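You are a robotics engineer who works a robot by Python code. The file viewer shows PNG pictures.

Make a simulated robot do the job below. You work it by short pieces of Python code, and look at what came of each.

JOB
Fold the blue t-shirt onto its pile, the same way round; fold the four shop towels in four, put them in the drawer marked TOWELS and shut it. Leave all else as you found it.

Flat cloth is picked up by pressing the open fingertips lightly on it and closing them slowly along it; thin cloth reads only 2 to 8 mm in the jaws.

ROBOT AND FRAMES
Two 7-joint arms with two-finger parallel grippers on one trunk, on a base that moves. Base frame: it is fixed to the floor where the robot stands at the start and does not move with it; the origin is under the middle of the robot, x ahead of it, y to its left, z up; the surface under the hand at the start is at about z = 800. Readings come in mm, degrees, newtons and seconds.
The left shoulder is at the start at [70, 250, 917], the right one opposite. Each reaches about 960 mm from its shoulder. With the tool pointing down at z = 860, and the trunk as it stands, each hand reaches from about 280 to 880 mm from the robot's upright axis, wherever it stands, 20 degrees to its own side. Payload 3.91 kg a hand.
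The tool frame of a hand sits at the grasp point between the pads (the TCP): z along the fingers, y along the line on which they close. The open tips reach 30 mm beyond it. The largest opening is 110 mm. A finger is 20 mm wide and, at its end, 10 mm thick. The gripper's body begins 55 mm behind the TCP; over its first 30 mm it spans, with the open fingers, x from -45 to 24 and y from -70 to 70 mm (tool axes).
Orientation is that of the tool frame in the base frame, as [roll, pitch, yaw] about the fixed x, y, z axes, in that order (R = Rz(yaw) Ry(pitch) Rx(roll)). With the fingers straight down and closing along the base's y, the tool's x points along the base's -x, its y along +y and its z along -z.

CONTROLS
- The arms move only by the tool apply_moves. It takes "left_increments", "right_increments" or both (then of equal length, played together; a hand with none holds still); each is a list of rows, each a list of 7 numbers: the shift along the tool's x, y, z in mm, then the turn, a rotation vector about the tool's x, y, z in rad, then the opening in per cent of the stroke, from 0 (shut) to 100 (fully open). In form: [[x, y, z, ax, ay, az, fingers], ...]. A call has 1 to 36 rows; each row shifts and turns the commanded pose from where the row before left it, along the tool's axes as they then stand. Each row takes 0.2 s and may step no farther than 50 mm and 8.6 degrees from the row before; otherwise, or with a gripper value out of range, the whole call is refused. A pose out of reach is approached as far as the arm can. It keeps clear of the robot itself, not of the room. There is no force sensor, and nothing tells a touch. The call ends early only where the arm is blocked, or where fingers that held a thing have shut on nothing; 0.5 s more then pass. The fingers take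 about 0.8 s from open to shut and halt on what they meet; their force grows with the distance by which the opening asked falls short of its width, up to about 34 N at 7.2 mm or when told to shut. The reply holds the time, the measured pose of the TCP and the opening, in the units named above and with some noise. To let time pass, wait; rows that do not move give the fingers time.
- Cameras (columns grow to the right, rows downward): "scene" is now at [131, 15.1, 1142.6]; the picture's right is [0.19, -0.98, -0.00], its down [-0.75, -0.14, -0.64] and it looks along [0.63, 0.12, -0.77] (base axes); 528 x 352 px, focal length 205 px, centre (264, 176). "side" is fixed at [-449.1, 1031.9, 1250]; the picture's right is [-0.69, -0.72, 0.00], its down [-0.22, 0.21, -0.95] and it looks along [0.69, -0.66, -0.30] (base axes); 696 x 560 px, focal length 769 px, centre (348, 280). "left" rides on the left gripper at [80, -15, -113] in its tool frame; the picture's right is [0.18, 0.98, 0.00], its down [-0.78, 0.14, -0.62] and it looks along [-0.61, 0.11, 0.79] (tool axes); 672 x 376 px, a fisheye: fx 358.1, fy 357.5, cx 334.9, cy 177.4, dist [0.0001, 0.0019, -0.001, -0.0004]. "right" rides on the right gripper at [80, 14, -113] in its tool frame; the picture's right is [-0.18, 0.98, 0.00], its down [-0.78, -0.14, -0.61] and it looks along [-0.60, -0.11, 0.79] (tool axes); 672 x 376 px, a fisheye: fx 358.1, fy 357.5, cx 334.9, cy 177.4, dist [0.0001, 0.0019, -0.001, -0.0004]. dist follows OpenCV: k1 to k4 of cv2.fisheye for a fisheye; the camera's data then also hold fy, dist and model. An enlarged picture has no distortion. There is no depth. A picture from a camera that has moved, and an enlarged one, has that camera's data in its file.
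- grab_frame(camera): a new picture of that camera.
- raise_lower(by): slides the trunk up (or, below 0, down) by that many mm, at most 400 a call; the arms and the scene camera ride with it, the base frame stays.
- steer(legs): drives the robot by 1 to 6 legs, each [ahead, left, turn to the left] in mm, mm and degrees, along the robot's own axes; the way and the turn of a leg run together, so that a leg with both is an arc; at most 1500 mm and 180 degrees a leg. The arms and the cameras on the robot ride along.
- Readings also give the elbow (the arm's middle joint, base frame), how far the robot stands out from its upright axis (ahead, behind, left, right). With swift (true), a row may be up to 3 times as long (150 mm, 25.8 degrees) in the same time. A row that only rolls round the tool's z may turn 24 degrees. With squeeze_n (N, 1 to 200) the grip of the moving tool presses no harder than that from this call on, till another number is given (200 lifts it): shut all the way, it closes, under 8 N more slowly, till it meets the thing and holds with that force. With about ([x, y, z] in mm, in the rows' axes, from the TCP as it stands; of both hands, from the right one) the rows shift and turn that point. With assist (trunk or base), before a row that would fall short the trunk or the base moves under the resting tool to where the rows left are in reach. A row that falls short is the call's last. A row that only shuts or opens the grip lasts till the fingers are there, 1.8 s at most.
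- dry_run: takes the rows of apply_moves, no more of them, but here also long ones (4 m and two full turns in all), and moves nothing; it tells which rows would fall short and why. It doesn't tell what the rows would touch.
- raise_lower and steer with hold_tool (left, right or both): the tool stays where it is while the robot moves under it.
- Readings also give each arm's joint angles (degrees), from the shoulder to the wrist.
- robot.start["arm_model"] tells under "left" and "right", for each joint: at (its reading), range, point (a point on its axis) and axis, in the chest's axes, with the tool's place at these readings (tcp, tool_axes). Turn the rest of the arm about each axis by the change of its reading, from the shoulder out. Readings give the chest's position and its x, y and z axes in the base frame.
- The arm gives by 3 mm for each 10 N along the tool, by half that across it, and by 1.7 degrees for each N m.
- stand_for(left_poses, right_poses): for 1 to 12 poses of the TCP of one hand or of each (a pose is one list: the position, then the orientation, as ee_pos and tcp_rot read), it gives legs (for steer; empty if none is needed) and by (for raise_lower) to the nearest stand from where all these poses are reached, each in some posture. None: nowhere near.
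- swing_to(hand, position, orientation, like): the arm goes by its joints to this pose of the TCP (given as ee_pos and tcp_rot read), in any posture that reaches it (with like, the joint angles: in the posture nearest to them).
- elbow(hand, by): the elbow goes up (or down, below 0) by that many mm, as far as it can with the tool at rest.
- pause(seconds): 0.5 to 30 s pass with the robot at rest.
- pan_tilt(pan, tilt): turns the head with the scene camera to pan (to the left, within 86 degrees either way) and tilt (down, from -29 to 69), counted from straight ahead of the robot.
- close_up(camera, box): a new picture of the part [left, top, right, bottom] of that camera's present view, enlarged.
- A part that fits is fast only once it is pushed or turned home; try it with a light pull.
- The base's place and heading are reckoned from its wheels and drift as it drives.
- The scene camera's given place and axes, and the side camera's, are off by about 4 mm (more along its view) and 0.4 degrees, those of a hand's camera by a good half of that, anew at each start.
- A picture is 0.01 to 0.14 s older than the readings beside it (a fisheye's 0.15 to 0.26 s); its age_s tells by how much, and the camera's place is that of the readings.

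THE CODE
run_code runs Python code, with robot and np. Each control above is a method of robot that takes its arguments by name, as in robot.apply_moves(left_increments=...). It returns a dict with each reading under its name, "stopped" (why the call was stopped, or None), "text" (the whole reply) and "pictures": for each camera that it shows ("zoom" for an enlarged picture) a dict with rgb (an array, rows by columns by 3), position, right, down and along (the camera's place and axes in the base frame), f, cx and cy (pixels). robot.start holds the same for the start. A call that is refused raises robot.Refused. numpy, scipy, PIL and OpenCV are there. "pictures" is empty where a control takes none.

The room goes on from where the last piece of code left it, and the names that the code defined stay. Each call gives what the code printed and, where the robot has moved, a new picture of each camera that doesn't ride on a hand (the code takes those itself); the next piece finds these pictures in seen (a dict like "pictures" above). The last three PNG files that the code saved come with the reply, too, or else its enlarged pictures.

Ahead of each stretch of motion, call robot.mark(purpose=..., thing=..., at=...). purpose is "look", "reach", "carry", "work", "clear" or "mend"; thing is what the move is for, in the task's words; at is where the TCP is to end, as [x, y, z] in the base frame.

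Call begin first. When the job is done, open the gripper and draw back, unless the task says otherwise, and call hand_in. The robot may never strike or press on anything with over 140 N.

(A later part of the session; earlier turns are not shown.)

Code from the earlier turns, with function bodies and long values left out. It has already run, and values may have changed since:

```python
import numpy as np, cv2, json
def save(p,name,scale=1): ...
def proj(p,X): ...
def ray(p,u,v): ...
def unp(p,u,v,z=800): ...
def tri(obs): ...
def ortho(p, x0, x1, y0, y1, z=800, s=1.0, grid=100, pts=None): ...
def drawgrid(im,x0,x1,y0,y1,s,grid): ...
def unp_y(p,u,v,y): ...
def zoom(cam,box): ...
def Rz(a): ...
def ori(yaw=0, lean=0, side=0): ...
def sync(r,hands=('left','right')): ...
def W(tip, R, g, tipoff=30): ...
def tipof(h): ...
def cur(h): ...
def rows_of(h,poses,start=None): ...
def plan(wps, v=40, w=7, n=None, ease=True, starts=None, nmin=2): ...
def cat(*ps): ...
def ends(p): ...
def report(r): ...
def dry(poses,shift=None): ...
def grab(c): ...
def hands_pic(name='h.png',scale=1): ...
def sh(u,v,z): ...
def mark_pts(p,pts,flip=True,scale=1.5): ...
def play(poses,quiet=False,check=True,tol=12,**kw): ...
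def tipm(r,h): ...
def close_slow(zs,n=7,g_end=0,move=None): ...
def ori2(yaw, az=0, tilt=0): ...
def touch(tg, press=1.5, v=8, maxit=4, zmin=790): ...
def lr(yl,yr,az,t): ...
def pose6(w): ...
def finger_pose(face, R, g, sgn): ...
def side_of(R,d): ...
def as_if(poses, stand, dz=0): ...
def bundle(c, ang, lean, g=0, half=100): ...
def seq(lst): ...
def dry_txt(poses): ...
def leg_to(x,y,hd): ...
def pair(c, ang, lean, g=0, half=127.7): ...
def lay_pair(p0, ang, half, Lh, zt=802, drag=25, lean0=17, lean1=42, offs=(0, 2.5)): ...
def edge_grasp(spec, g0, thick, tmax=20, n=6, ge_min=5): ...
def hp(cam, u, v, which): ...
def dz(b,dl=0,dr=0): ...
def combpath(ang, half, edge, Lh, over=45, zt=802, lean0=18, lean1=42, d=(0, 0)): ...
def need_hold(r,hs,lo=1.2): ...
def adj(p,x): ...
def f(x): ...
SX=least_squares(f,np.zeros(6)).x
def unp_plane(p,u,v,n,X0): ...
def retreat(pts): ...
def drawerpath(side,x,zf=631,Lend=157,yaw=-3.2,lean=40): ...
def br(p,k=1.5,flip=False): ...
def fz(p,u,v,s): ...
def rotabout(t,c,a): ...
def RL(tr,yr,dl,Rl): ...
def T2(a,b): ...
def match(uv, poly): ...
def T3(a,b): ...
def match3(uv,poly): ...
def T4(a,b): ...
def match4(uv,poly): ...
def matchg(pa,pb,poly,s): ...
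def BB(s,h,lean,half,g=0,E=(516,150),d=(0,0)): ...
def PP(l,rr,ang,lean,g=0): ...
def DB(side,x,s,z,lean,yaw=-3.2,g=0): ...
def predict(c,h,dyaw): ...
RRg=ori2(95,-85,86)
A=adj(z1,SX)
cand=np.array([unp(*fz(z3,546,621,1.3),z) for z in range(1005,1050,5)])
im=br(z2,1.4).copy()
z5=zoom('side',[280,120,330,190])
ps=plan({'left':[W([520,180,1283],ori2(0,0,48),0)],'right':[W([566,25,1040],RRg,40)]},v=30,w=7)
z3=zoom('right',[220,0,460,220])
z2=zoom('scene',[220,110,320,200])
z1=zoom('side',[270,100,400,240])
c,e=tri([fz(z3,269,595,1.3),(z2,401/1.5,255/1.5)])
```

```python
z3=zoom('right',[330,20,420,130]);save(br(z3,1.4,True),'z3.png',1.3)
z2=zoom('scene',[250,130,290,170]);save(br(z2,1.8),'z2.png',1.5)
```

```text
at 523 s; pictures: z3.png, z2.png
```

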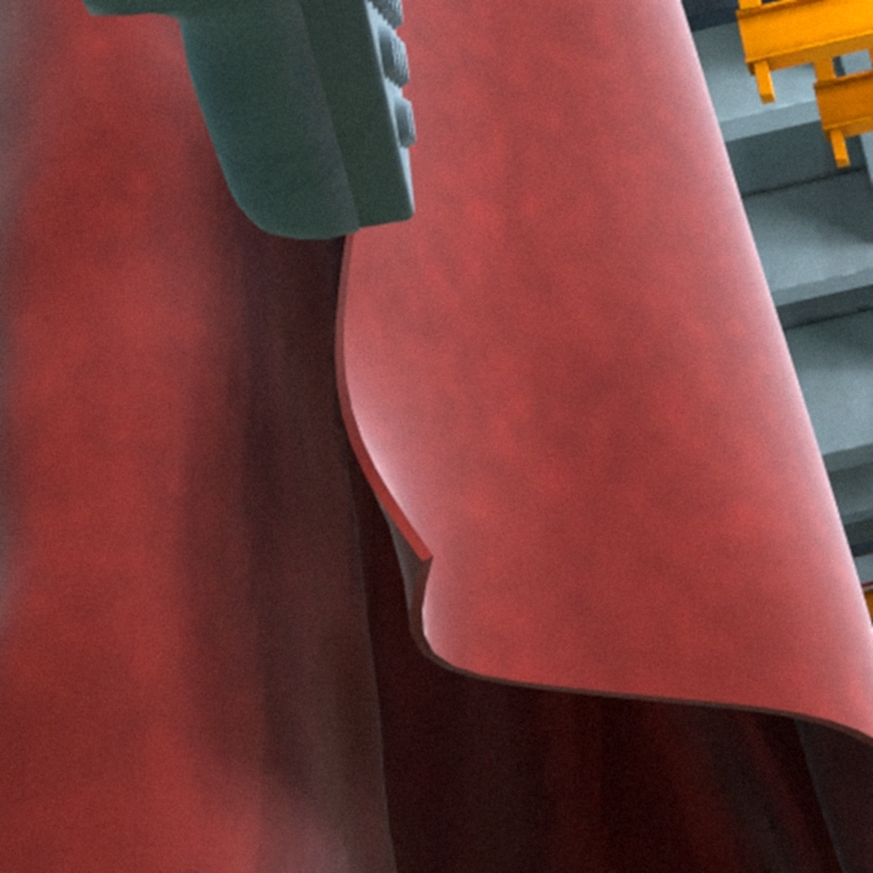

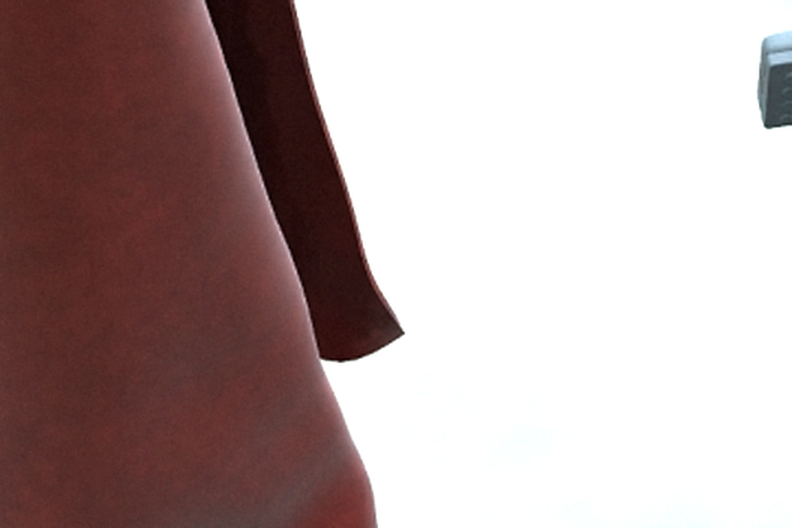

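```python
T2=unp(*fz(z3,431,557,1.3),1039);print(T2,tri([fz(z3,431,557,1.3),(z2,404/1.5,333/1.5)]))
T2=np.array([523.5,110,1038.5]);RRg=ori2(78,-102,76);a=RRg.apply([0,0,1]);t=-RRg.apply([1,0,0]);pg=T2+27*a+13*t;print(pg)
robot.mark(purpose='mend',thing='red shop towel',at=[float(v) for v in W(pg,RRg,0)[0]])
r=play(plan({'right':[W(pg-a*52,RRg,34),W(pg,RRg,32)]},v=22),quiet=True)
z3=zoom('right',[240,20,440,200]);save(br(z3,1.3,True),'z3a.png',1.0)
p,R_,g=cur('right');r=play({'right':[(p,R_,g) for g in (20,10,0,0)]})
z3=zoom('right',[240,20,440,200]);save(br(z3,1.3,True),'z3.png',1.0)
```

```text
[ 528.57226592  121.05906592 1039.        ] (array([ 529.08948102,  110.0707829 , 1034.94121676]), [1.5073055565294435, 1.5073055565293123])
[ 529.60074635  138.70175497 1044.58195326]
left tip [ 522.   179.9 1282.3] err [ 2.  -0.1 -0.7] rot err 0.1 w 1.9 q [111, 20, -93, 79, 155, -115, 77] elb [496, 498, 1379]
right tip [ 530.6  139.  1045.4] err [1.  0.3 0.8] rot err 0.3 w 2.2 q [59, 50, -79, 123, 102, -17, -36] elb [325, -405, 1110]
at 536 s; pictures: scene, side, z3a.png, z3.png
```

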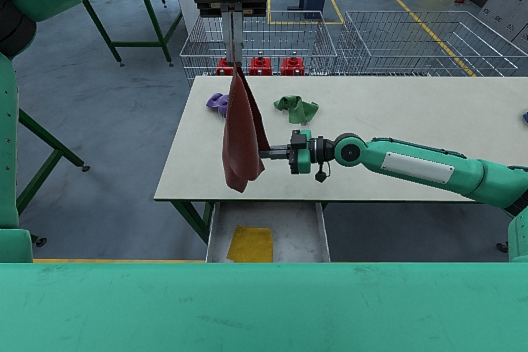

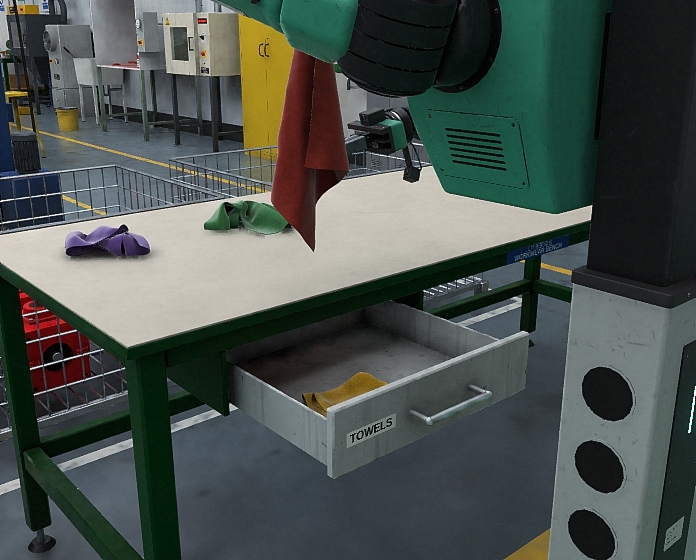

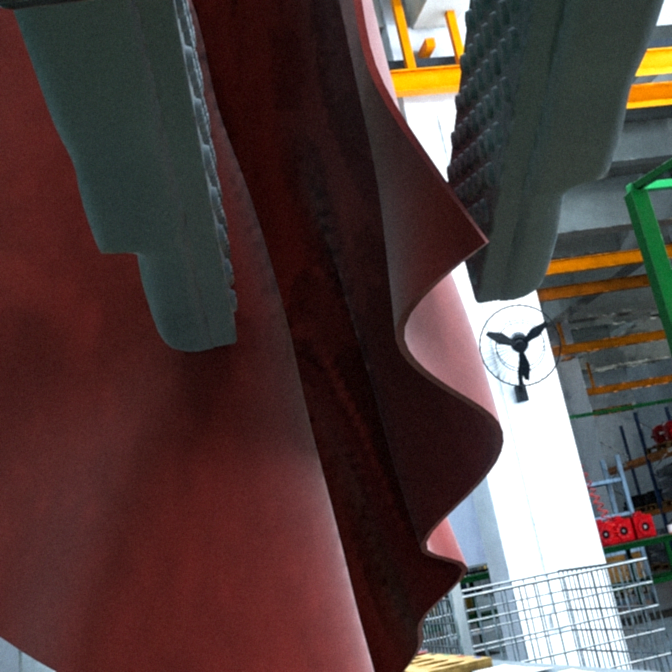

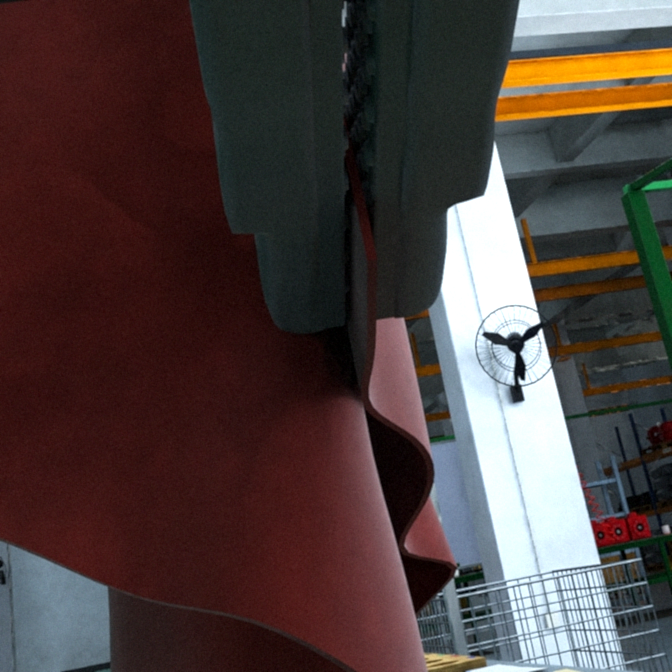

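```python
ps=plan({'left':[W([512,215,1260],ori2(-28,0,32),0),W([495,255,1200],ori2(-62,0,14),0),W([470,280,1120],ori2(-88),0),BB(-56,240,3,134)[0]],
 'right':[W([525,85,1060],ori2(82,-98,60),0),W([500,45,1085],ori2(86,-94,34),0),W([465,24,1085],ori2(87,-93,10),0),BB(-56,240,3,134)[1]]},v=34,w=8)
print([round(np.linalg.norm(a[0]+a[1].apply([0,0,30])-b[0]-b[1].apply([0,0,30]))) for a,b in zip(ps['left'],ps['right'])])
robot.mark(purpose='mend',thing='red shop towel',at=[468,287,1072])
r=play(ps)
z1=zoom('side',[200,110,480,380]);save(br(z1,1.4),'z1.png',1.5)
```

```text
[242, 241, 240, 239, 239, 238, 237, 237, 237, 240, 245, 251, 255, 259, 263, 267, 268]
left tip [ 468.2  287.9 1041. ] err [ 0.8  1.1 -1. ] rot err 0.3 w 1.9 q [91, 46, -88, 130, 95, -92, -6] elb [439, 656, 1252]
right tip [ 452.7   22.1 1045.2] err [0.1 2.9 0.7] rot err 0.1 w 2.2 q [98, 38, -95, 128, 98, -86, 0] elb [417, -346, 1289]
at 540 s; pictures: scene, side, z1.png
```

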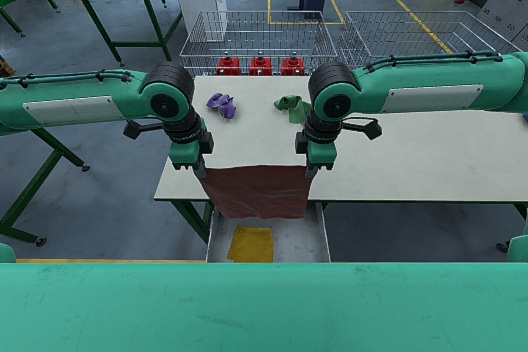

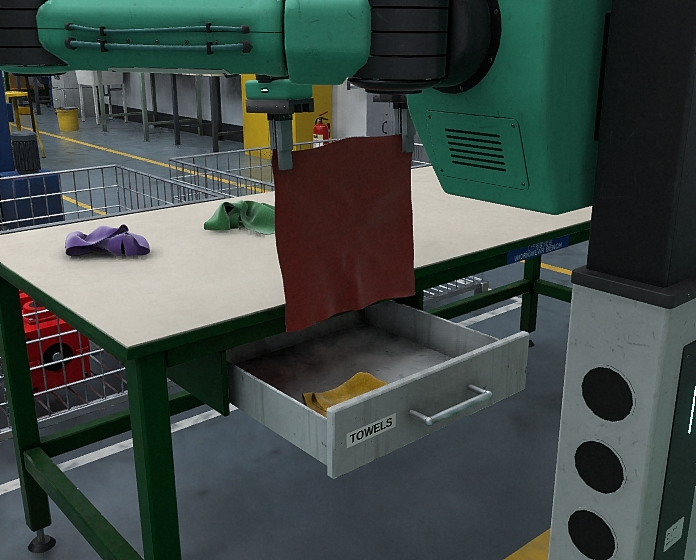

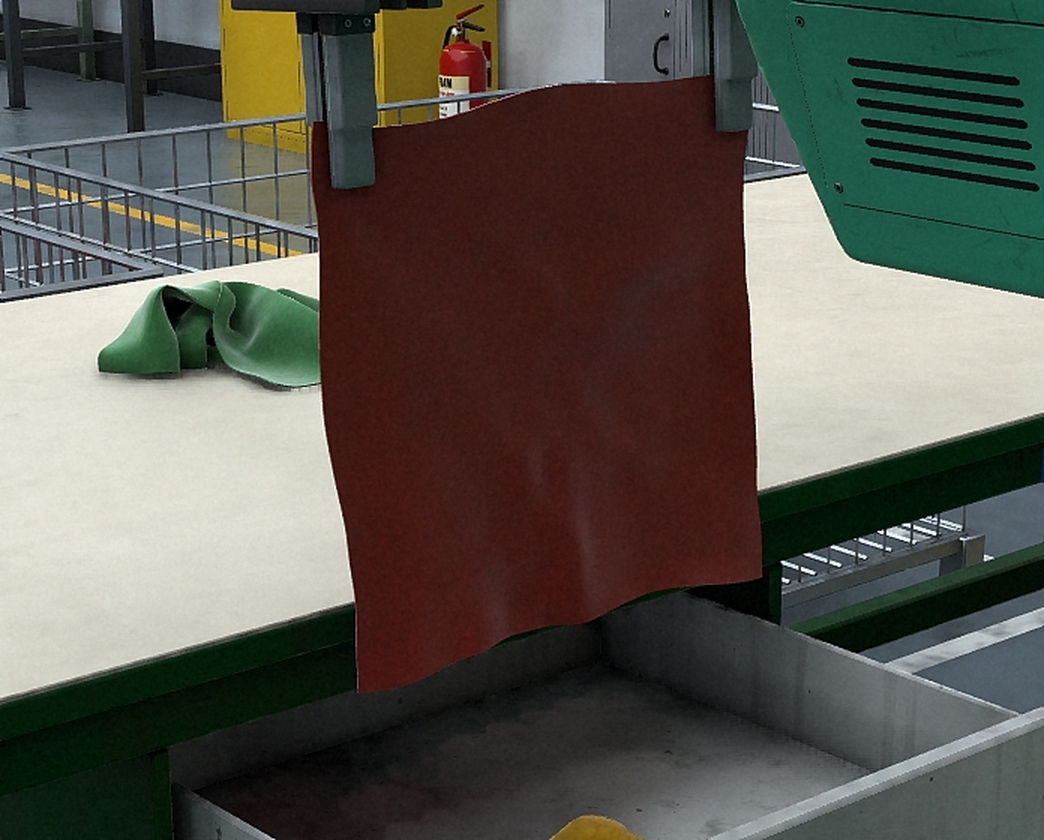

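```python
H=133
ps=plan(seq([BB(-40,212,5,H),BB(30,192,10,H),BB(130,174,13,H),BB(215,148,10,H),BB(250,114,2,H)]),v=26)
robot.mark(purpose='work',thing='red shop towel',at=[773,269,946])
r=play(ps)
z2=zoom('scene',[180,105,340,215]);save(br(z2,1.2),'z2.png',1.8)
save(ortho(z2,500,780,-50,350,802,2,50),'o.png',1)
```

```text
left tip [774.6 268.8 915.9] err [ 1.6 -0.1 -0.1] rot err 0.2 w 1.9 q [82, 23, -92, 66, 86, -83, -47] elb [509, 519, 1194]
right tip [759.3   2.2 918.4] err [ 1.3 -1.1 -0.1] rot err 0.3 w 2.2 q [85, 19, -98, 64, 92, -80, -44] elb [482, -230, 1213]
at 545 s; pictures: scene, side, z2.png, o.png
```

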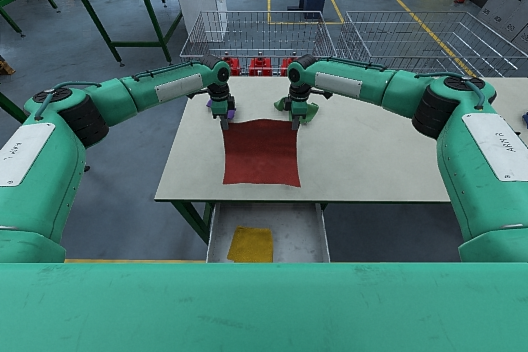

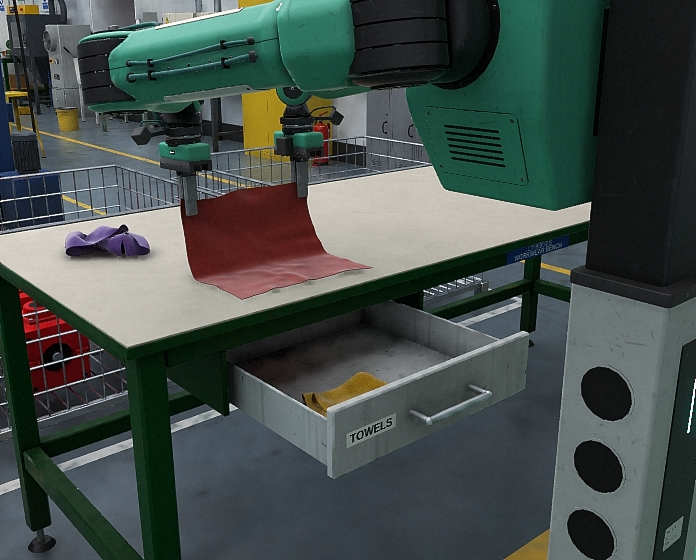

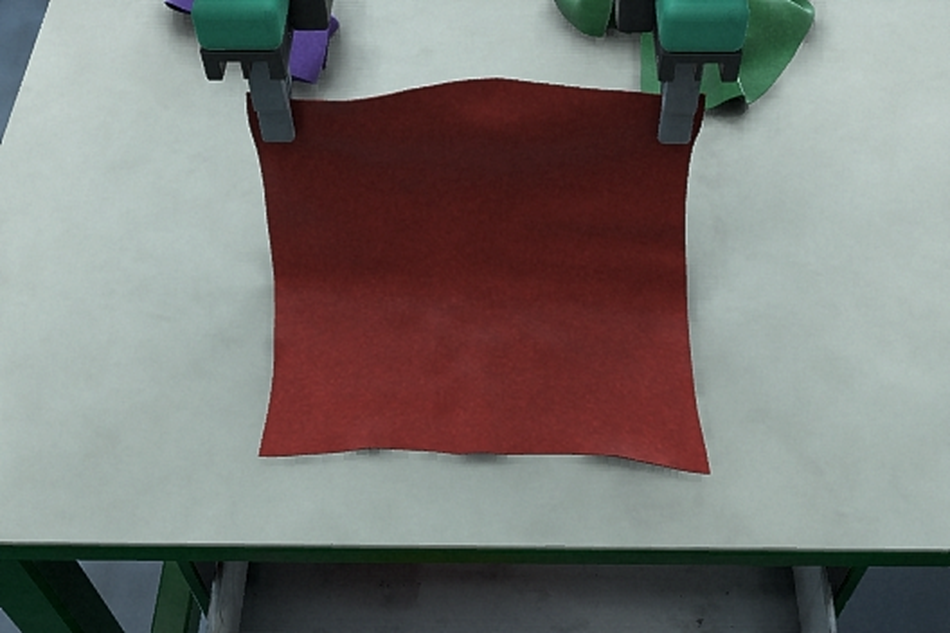

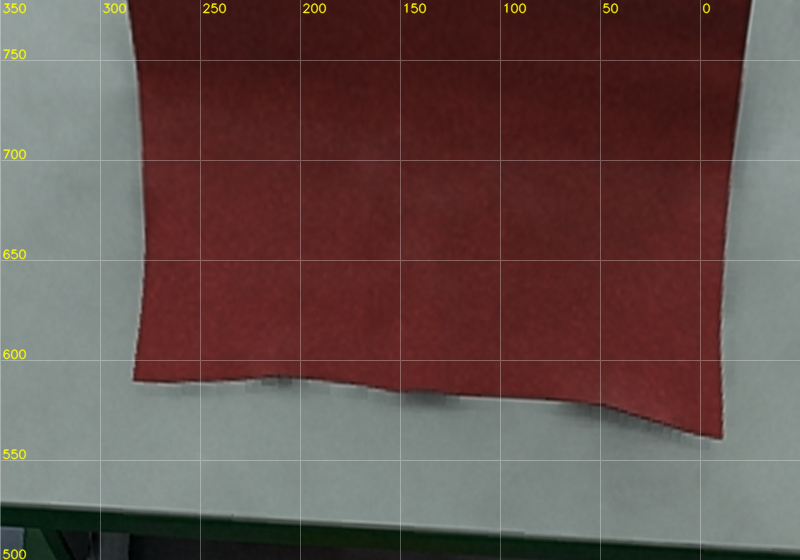

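```python
ps=plan(seq([PP([720,269,917],[698,4,920],85.5,-12),PP([666,270,892],[642,6,895],85,-28),PP([634,271,848],[610,7,851],85,-40),PP([626,272,822],[602,8,825],85,-46)]),v=22)
robot.mark(purpose='work',thing='red shop towel',at=[602,273,833])
r=play(ps)
z1=zoom('side',[150,190,410,330]);save(br(z1,1.2),'z1.png',1.5)
L,R=hands_pic('h.png',1.5)
```

```text
left tip [627.1 271.7 822. ] err [ 1.2 -0.3  0.2] rot err 0.4 w 1.9 q [66, 40, -107, 116, 9, -71, 9] elb [430, 630, 1111]
right tip [602.4   8.4 825.8] err [0.5 0.4 1. ] rot err 0.4 w 2.2 q [74, 32, -117, 116, 13, -77, 22] elb [428, -311, 1142]
at 548 s; pictures: scene, side, z1.png, h.png
```

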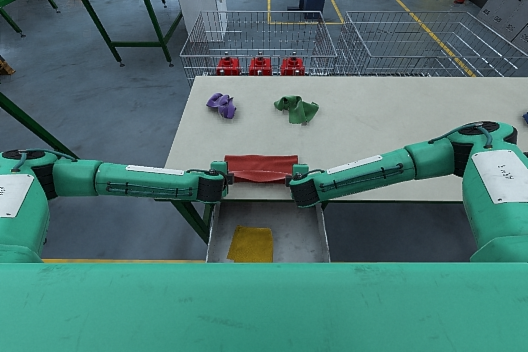

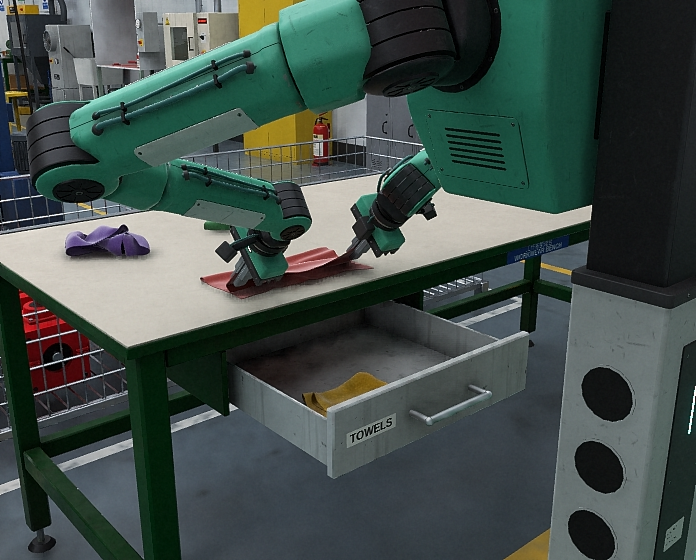

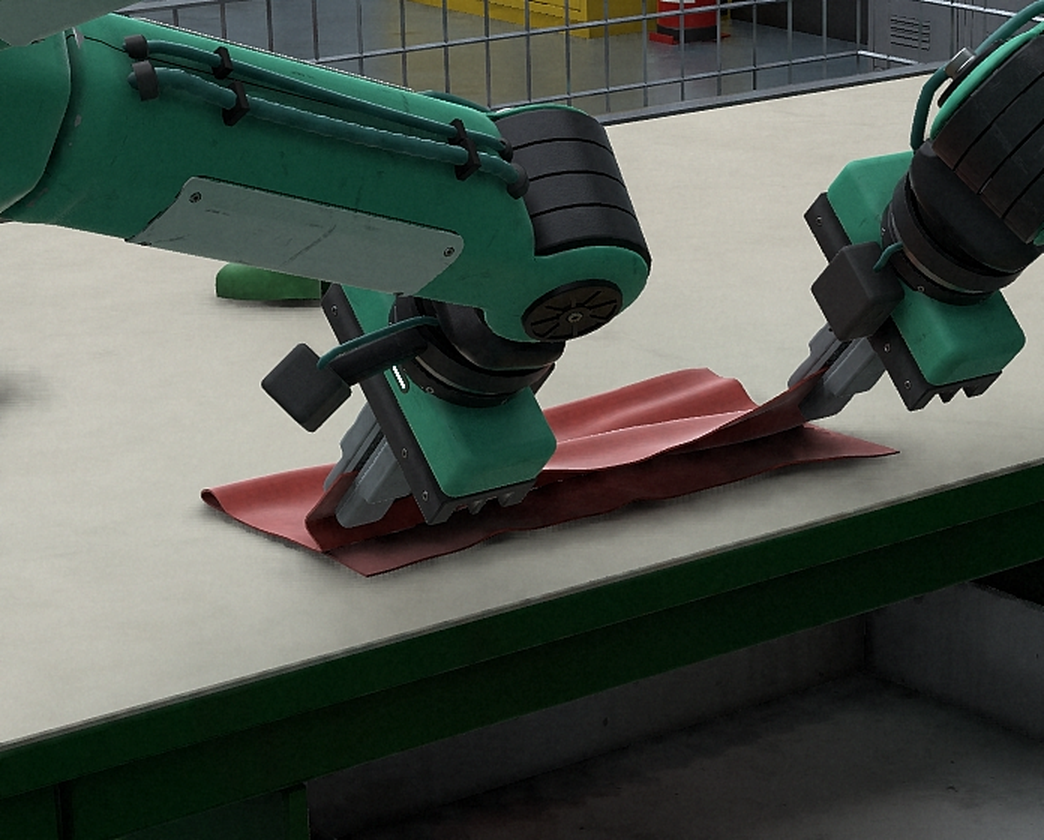

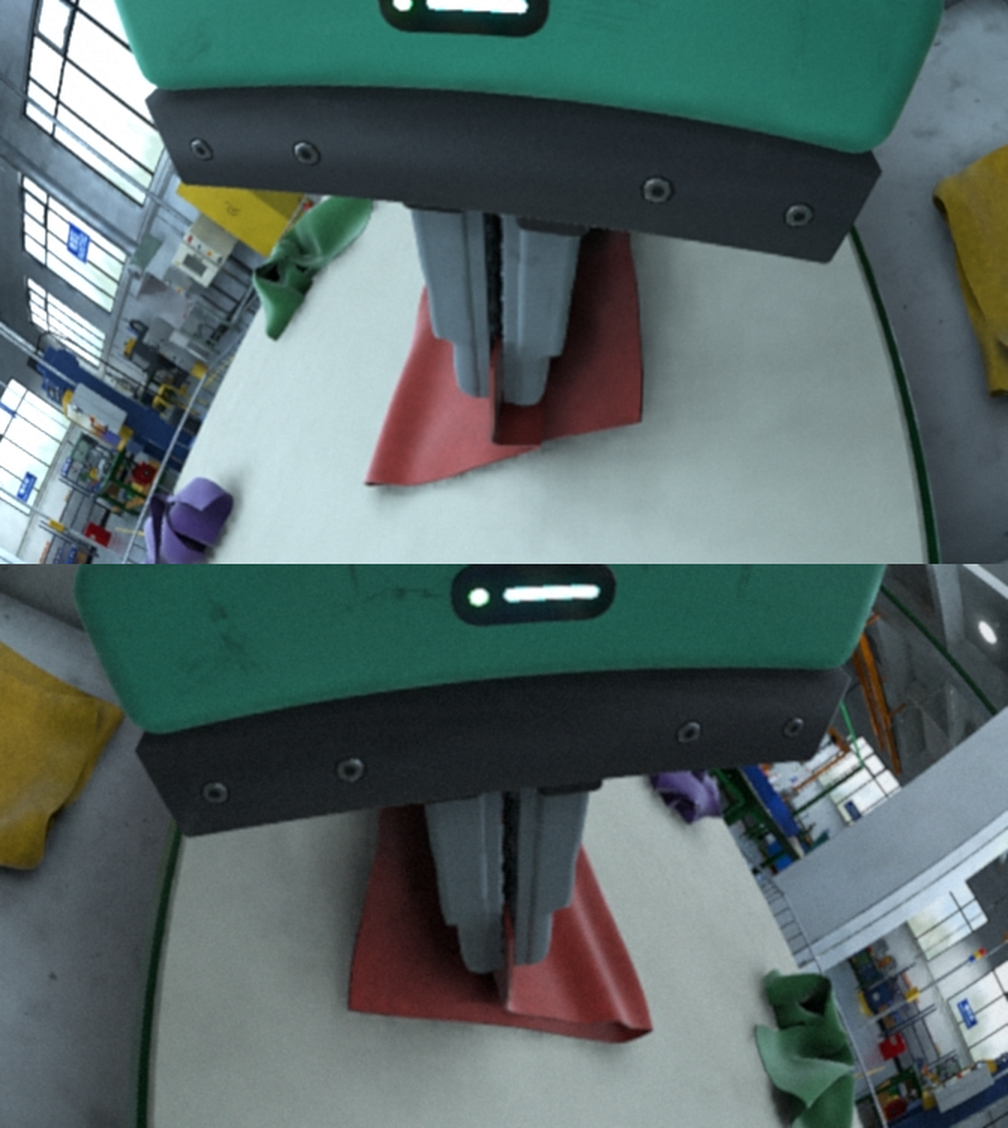

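```python
import inspect
S=grab('scene');z=zoom('scene',[130,40,400,220]);save(z,'a.png')
save(ortho(z,480,860,-120,420,z=803,s=1.8,grid=50),'b.png')
L,R=hands_pic('c.png',1.2)
print(S['position'],tipof('left'),tipof('right'))
```

```text
[ 174.9  147.9 1463.4] [626. 272. 822.] [602.   8. 825.]
at 548 s; pictures: a.png, b.png, c.png
```

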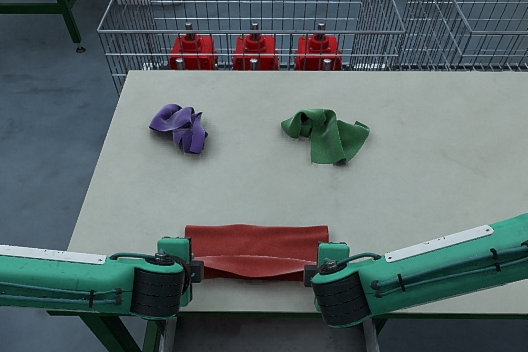

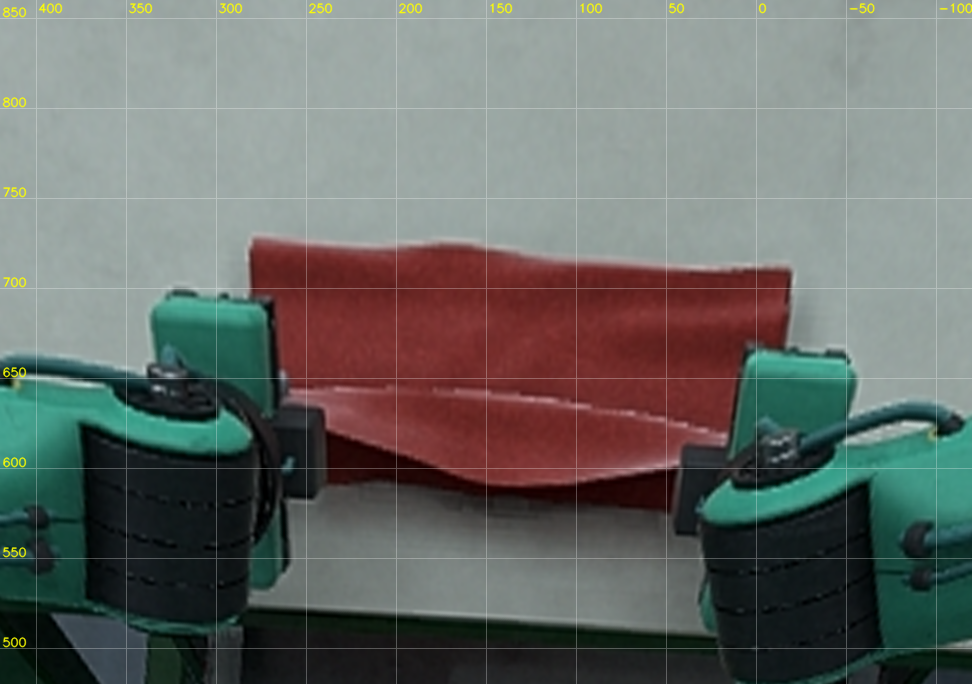

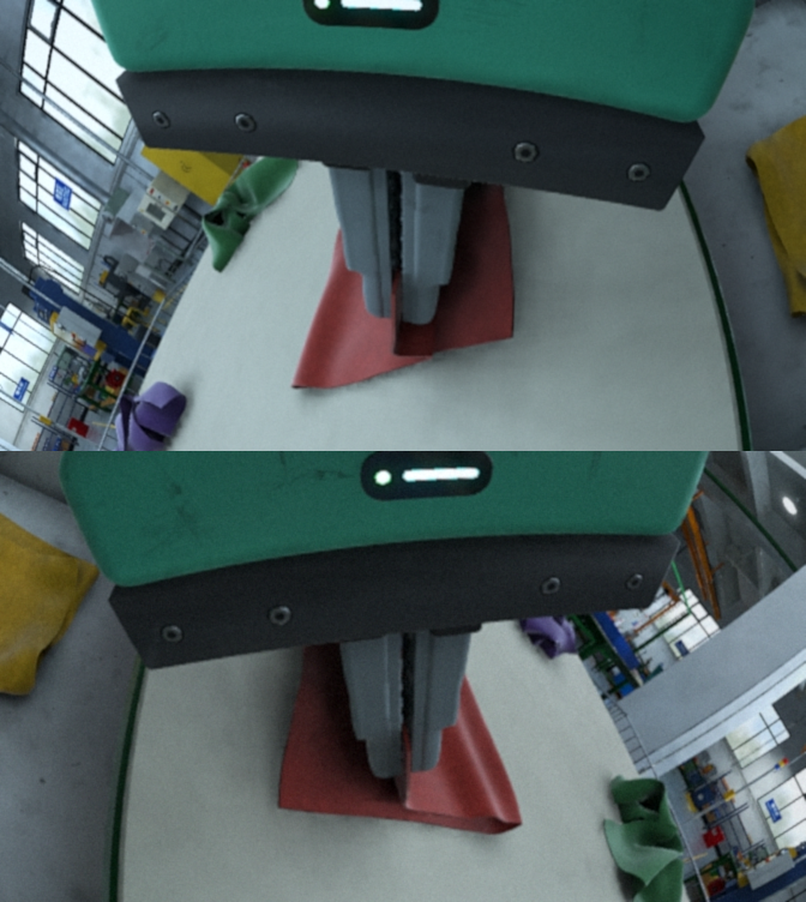

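```python
zl=zoom('left',[220,20,470,200]);zr=zoom('right',[220,20,470,200])
save(br(zl,1.6,True),'a.png',1.4);save(br(zr,1.6,True),'b.png',1.4)
print(zl['rgb'].shape)
```

```text
(672, 672, 3)
at 548 s; pictures: a.png, b.png
```

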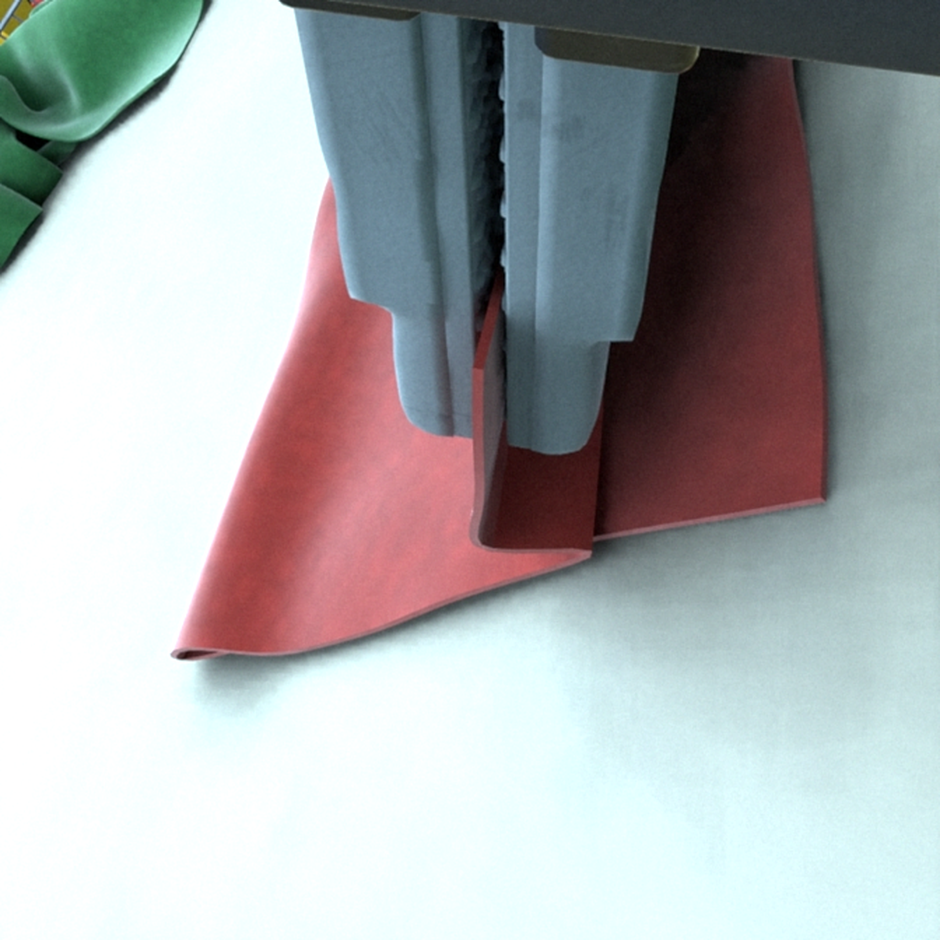

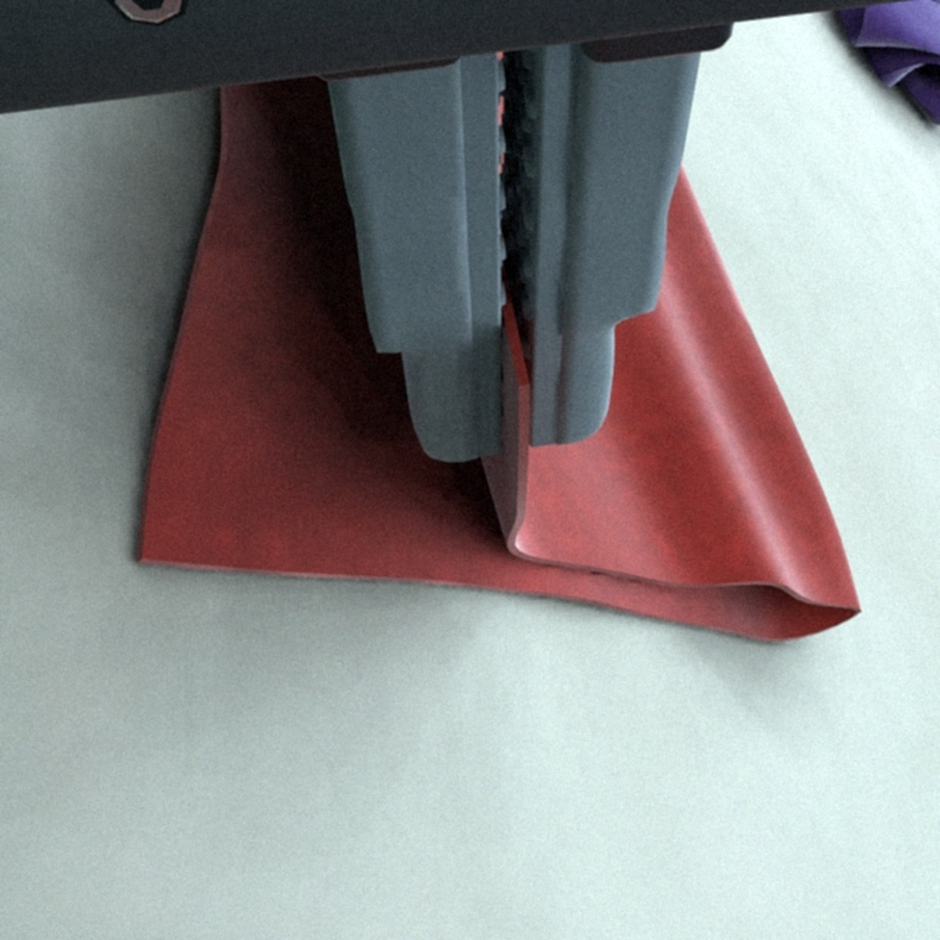

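```python
def U(p,u,v,s,z): 
    a=fz(p,u,v,s);return unp(a[0],a[1],a[2],z).round(1)
def UP(p,u,v,s,P0,n):
    a=fz(p,u,v,s);d=ray(*a);t=(np.array(P0)-p['position'])@n/(d@n);return (p['position']+t*d).round(1)
print('L lower',U(zl,825,498,1.4,802),'lower mid',U(zl,600,538,1.4,802),'fold',U(zl,175,655,1.4,803),U(zl,175,655,1.4,810),'Z',U(zl,592,553,1.4,805),U(zl,592,553,1.4,812))
n=np.array([np.sin(np.radians(5)),np.cos(np.radians(5)),0]);n=np.array([0.087,0.996,0])
for nm,uv in dict(fold=(175,655),mid=(400,622),Z=(592,553),bend=(482,545),corner=(478,368),low=(825,498)).items():
    print(nm,UP(zl,*uv,1.4,[626,287,0],np.array([0,1.,0])))
print('R lower',U(zr,140,560,1.4,804),U(zr,600,602,1.4,804),U(zr,780,640,1.4,804),'fold',U(zr,860,610,1.4,812))
for nm,uv in dict(fold=(860,610),fl=(780,640),top=(770,585),bend=(515,550),corner=(527,385),low=(140,560)).items():
    print(nm,UP(zr,*uv,1.4,[602,-10,0],np.array([0.087,0.996,0])))
```

```text
L lower [591.9 290.2 802. ] lower mid [627.4 285.5 802. ] fold [736.1 280.4 803. ] [722.2 285.7 810. ] Z [625.7 289.4 805. ] [618.9 294.1 812. ]
fold [718.7 287.  811.7]
mid [671.1 287.  800.1]
Z [629.1 287.  801.5]
bend [640.6 287.  811.4]
corner [609.9 287.  841.5]
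low [595.  287.  797.2]
R lower [557.7  -8.7 804. ] [639.5  -9.7 804. ] [691.2 -14.4 804. ] fold [711.4 -11.  812. ]
fold [683.2 -17.1 824.8]
fl [680.3 -16.8 809.9]
top [654.4 -14.6 825.4]
bend [603.6 -10.1 818.8]
corner [574.1  -7.6 849.3]
low [561.   -6.4 799. ]
at 548 s; pictures: none, as the robot has not moved
```

```python
z1=zoom('scene',[205,140,265,180]);z2=zoom('scene',[270,140,330,180])
save(np.vstack([br(z1,1.3),br(z2,1.3)]),'a.png',1.5)
sd=grab('side');print(proj(sd,[660,285,805]))
u,v=proj(sd,[660,200,815]);zs=zoom('side',[int(u-58),int(v-46),int(u+58),int(v+47)]);save(br(zs,1.3),'b.png',1.3)
```

```text
[224.44142892 291.93809541]
at 548 s; pictures: a.png, b.png
```

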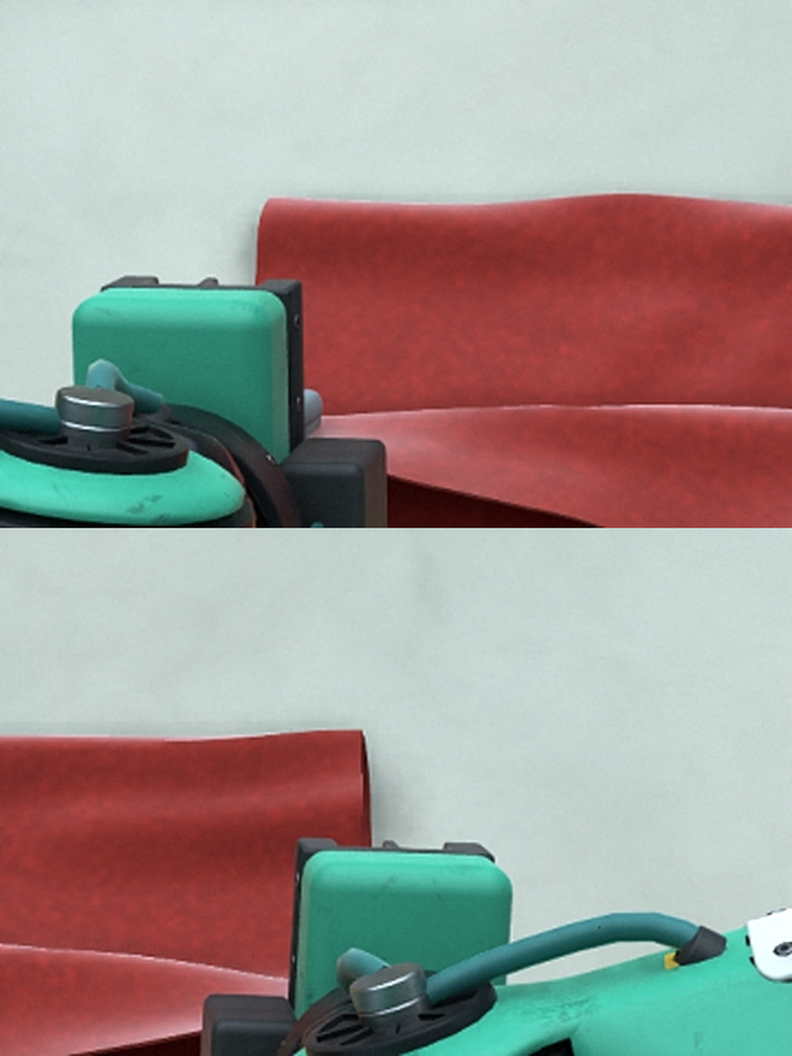

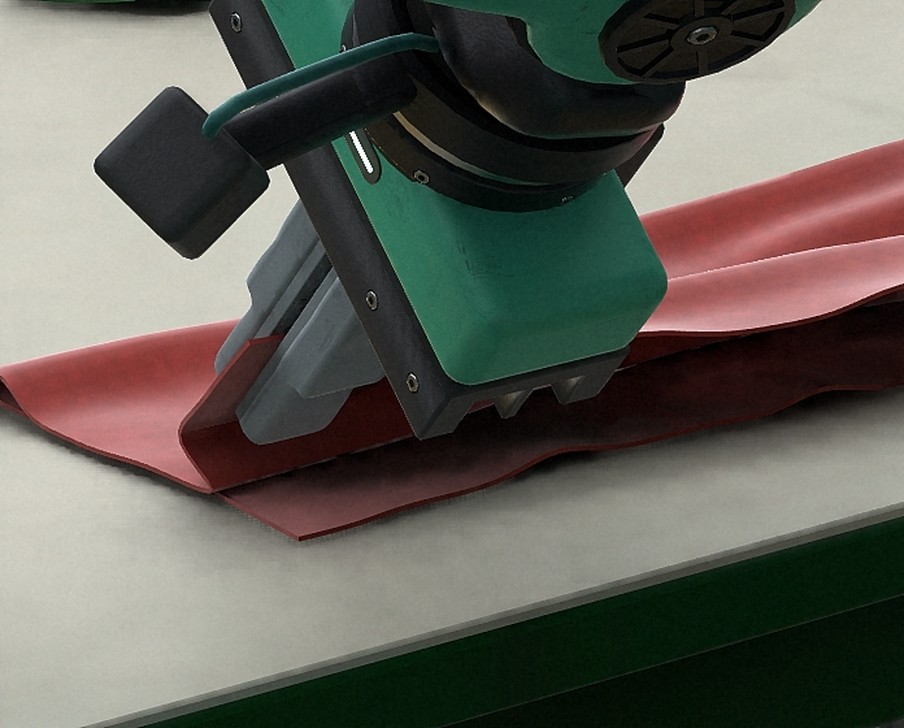

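```python
P={}
for nm,(a,b) in dict(fold=((175,655),(0,374)),Z=((592,553),(212,492)),bend=((474,520),(180,437)),corner=((478,368),(250,340)),low=((825,498),(299,540))).items():
    X,e=tri([fz(zl,*a,1.4),(zs,b[0]/1.3,b[1]/1.3)]);P[nm]=X;print(nm,X.round(1),np.round(e,1))
print(tri([fz(zl,175,655,1.4),(z1,266/1.5,199/1.5)]))
print(tri([fz(zr,860,610,1.4),(z2,362/1.5,(730-528)/1.5)]))
d=lambda a,b:np.linalg.norm(P[a]-P[b])
print(d('low','fold'),d('fold','Z'),d('Z','bend'),d('bend','corner'))
```

```text
fold [714.2 291.  817.9] [3.8 3.8]
Z [614.1 300.8 818.4] [2.7 2.7]
bend [625.4 299.1 828.2] [4.2 4.2]
corner [580.7 313.5 864.7] [1.4 1.4]
low [584.4 300.1 814.7] [1.6 1.6]
(array([728.96278481, 281.24352585, 804.71041404]), [2.2472704148873177, 2.2472704148873452])
(array([697.51115208, -14.7428518 , 818.88849229]), [0.8577971634574195, 0.857797163457406])
130.20993499632132 100.59777349404337 15.005043020800349 59.46521608821309
at 548 s; pictures: none, as the robot has not moved
```

```python
robot.mark(purpose='work',thing='red shop towel',at=[585,140,832])
l,r=PP([602,274,813],[590,9,815],85,-55)
play(plan({'left':[l],'right':[r]},v=10,w=4))
zl=zoom('left',[220,20,470,200]);zr=zoom('right',[220,20,470,200])
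save(np.hstack([br(zl,1.6,True),br(zr,1.6,True)]),'a.png',1.1)
```

```text
left tip [603.4 274.  813.6] err [ 1.4 -0.1  0.7] rot err 0.2 w 1.9 q [61, 40, -110, 117, -8, -76, 16] elb [416, 630, 1086]
right tip [590.4   9.1 815.9] err [0.4 0.2 0.9] rot err 0.2 w 2.2 q [70, 30, -120, 115, -1, -84, 27] elb [423, -303, 1114]
at 550 s; pictures: scene, side, a.png
```

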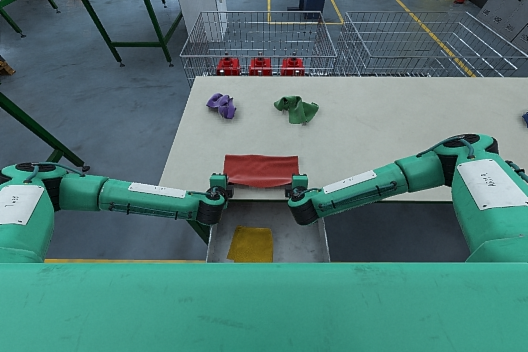

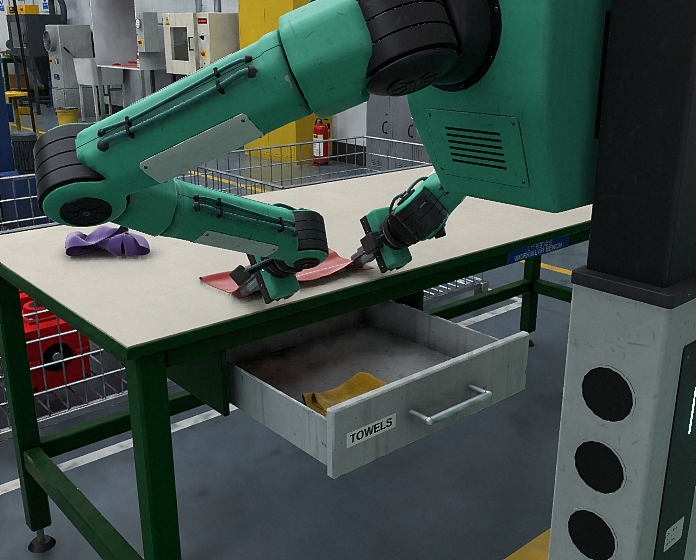

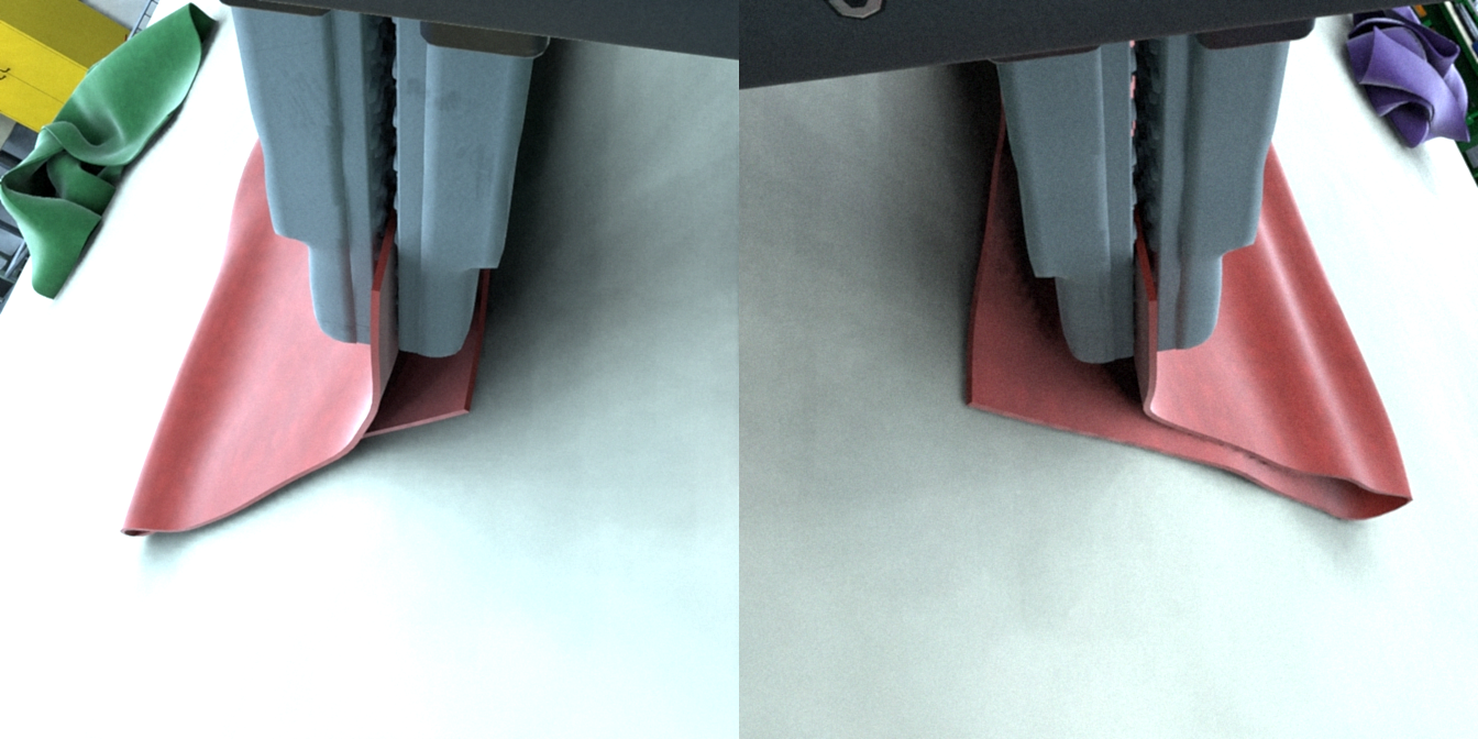

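```python
robot.mark(purpose='clear',thing='red shop towel',at=[530,140,890])
l0,r0=PP([601,274,817],[589,9,819],85,-55,14)
l1,r1=PP([566,277,824],[554,12,826],85,-52,20)
l2,r2=PP([540,270,868],[530,5,870],85,-32,30)
a=plan({'left':[l0],'right':[r0]},n=2,ease=False)
b=plan({'left':[l1,l2],'right':[r1,r2]},v=18,w=6,starts=ends(a))
play(cat(a,b))
z=zoom('scene',[200,120,330,210]);save(br(z,1.2),'a.png',1.6)
save(ortho(z,480,800,-80,360,z=804,s=2.2,grid=50),'b.png')
zl=zoom('left',[180,20,500,260]);zr=zoom('right',[180,20,500,260])
save(np.hstack([br(zl,1.5,True),br(zr,1.5,True)]),'c.png',1.1)
```

```text
left tip [540.8 269.5 868.3] err [ 0.8 -0.5  0.3] rot err 0.1 w 28.9 q [70, 43, -104, 129, 28, -81, 5] elb [431, 642, 1135]
right tip [529.8   6.  871.8] err [-0.2  1.   1.8] rot err 0.1 w 29.2 q [78, 36, -112, 128, 32, -81, 16] elb [418, -337, 1171]
at 552 s; pictures: scene, side, a.png, b.png, c.png
```

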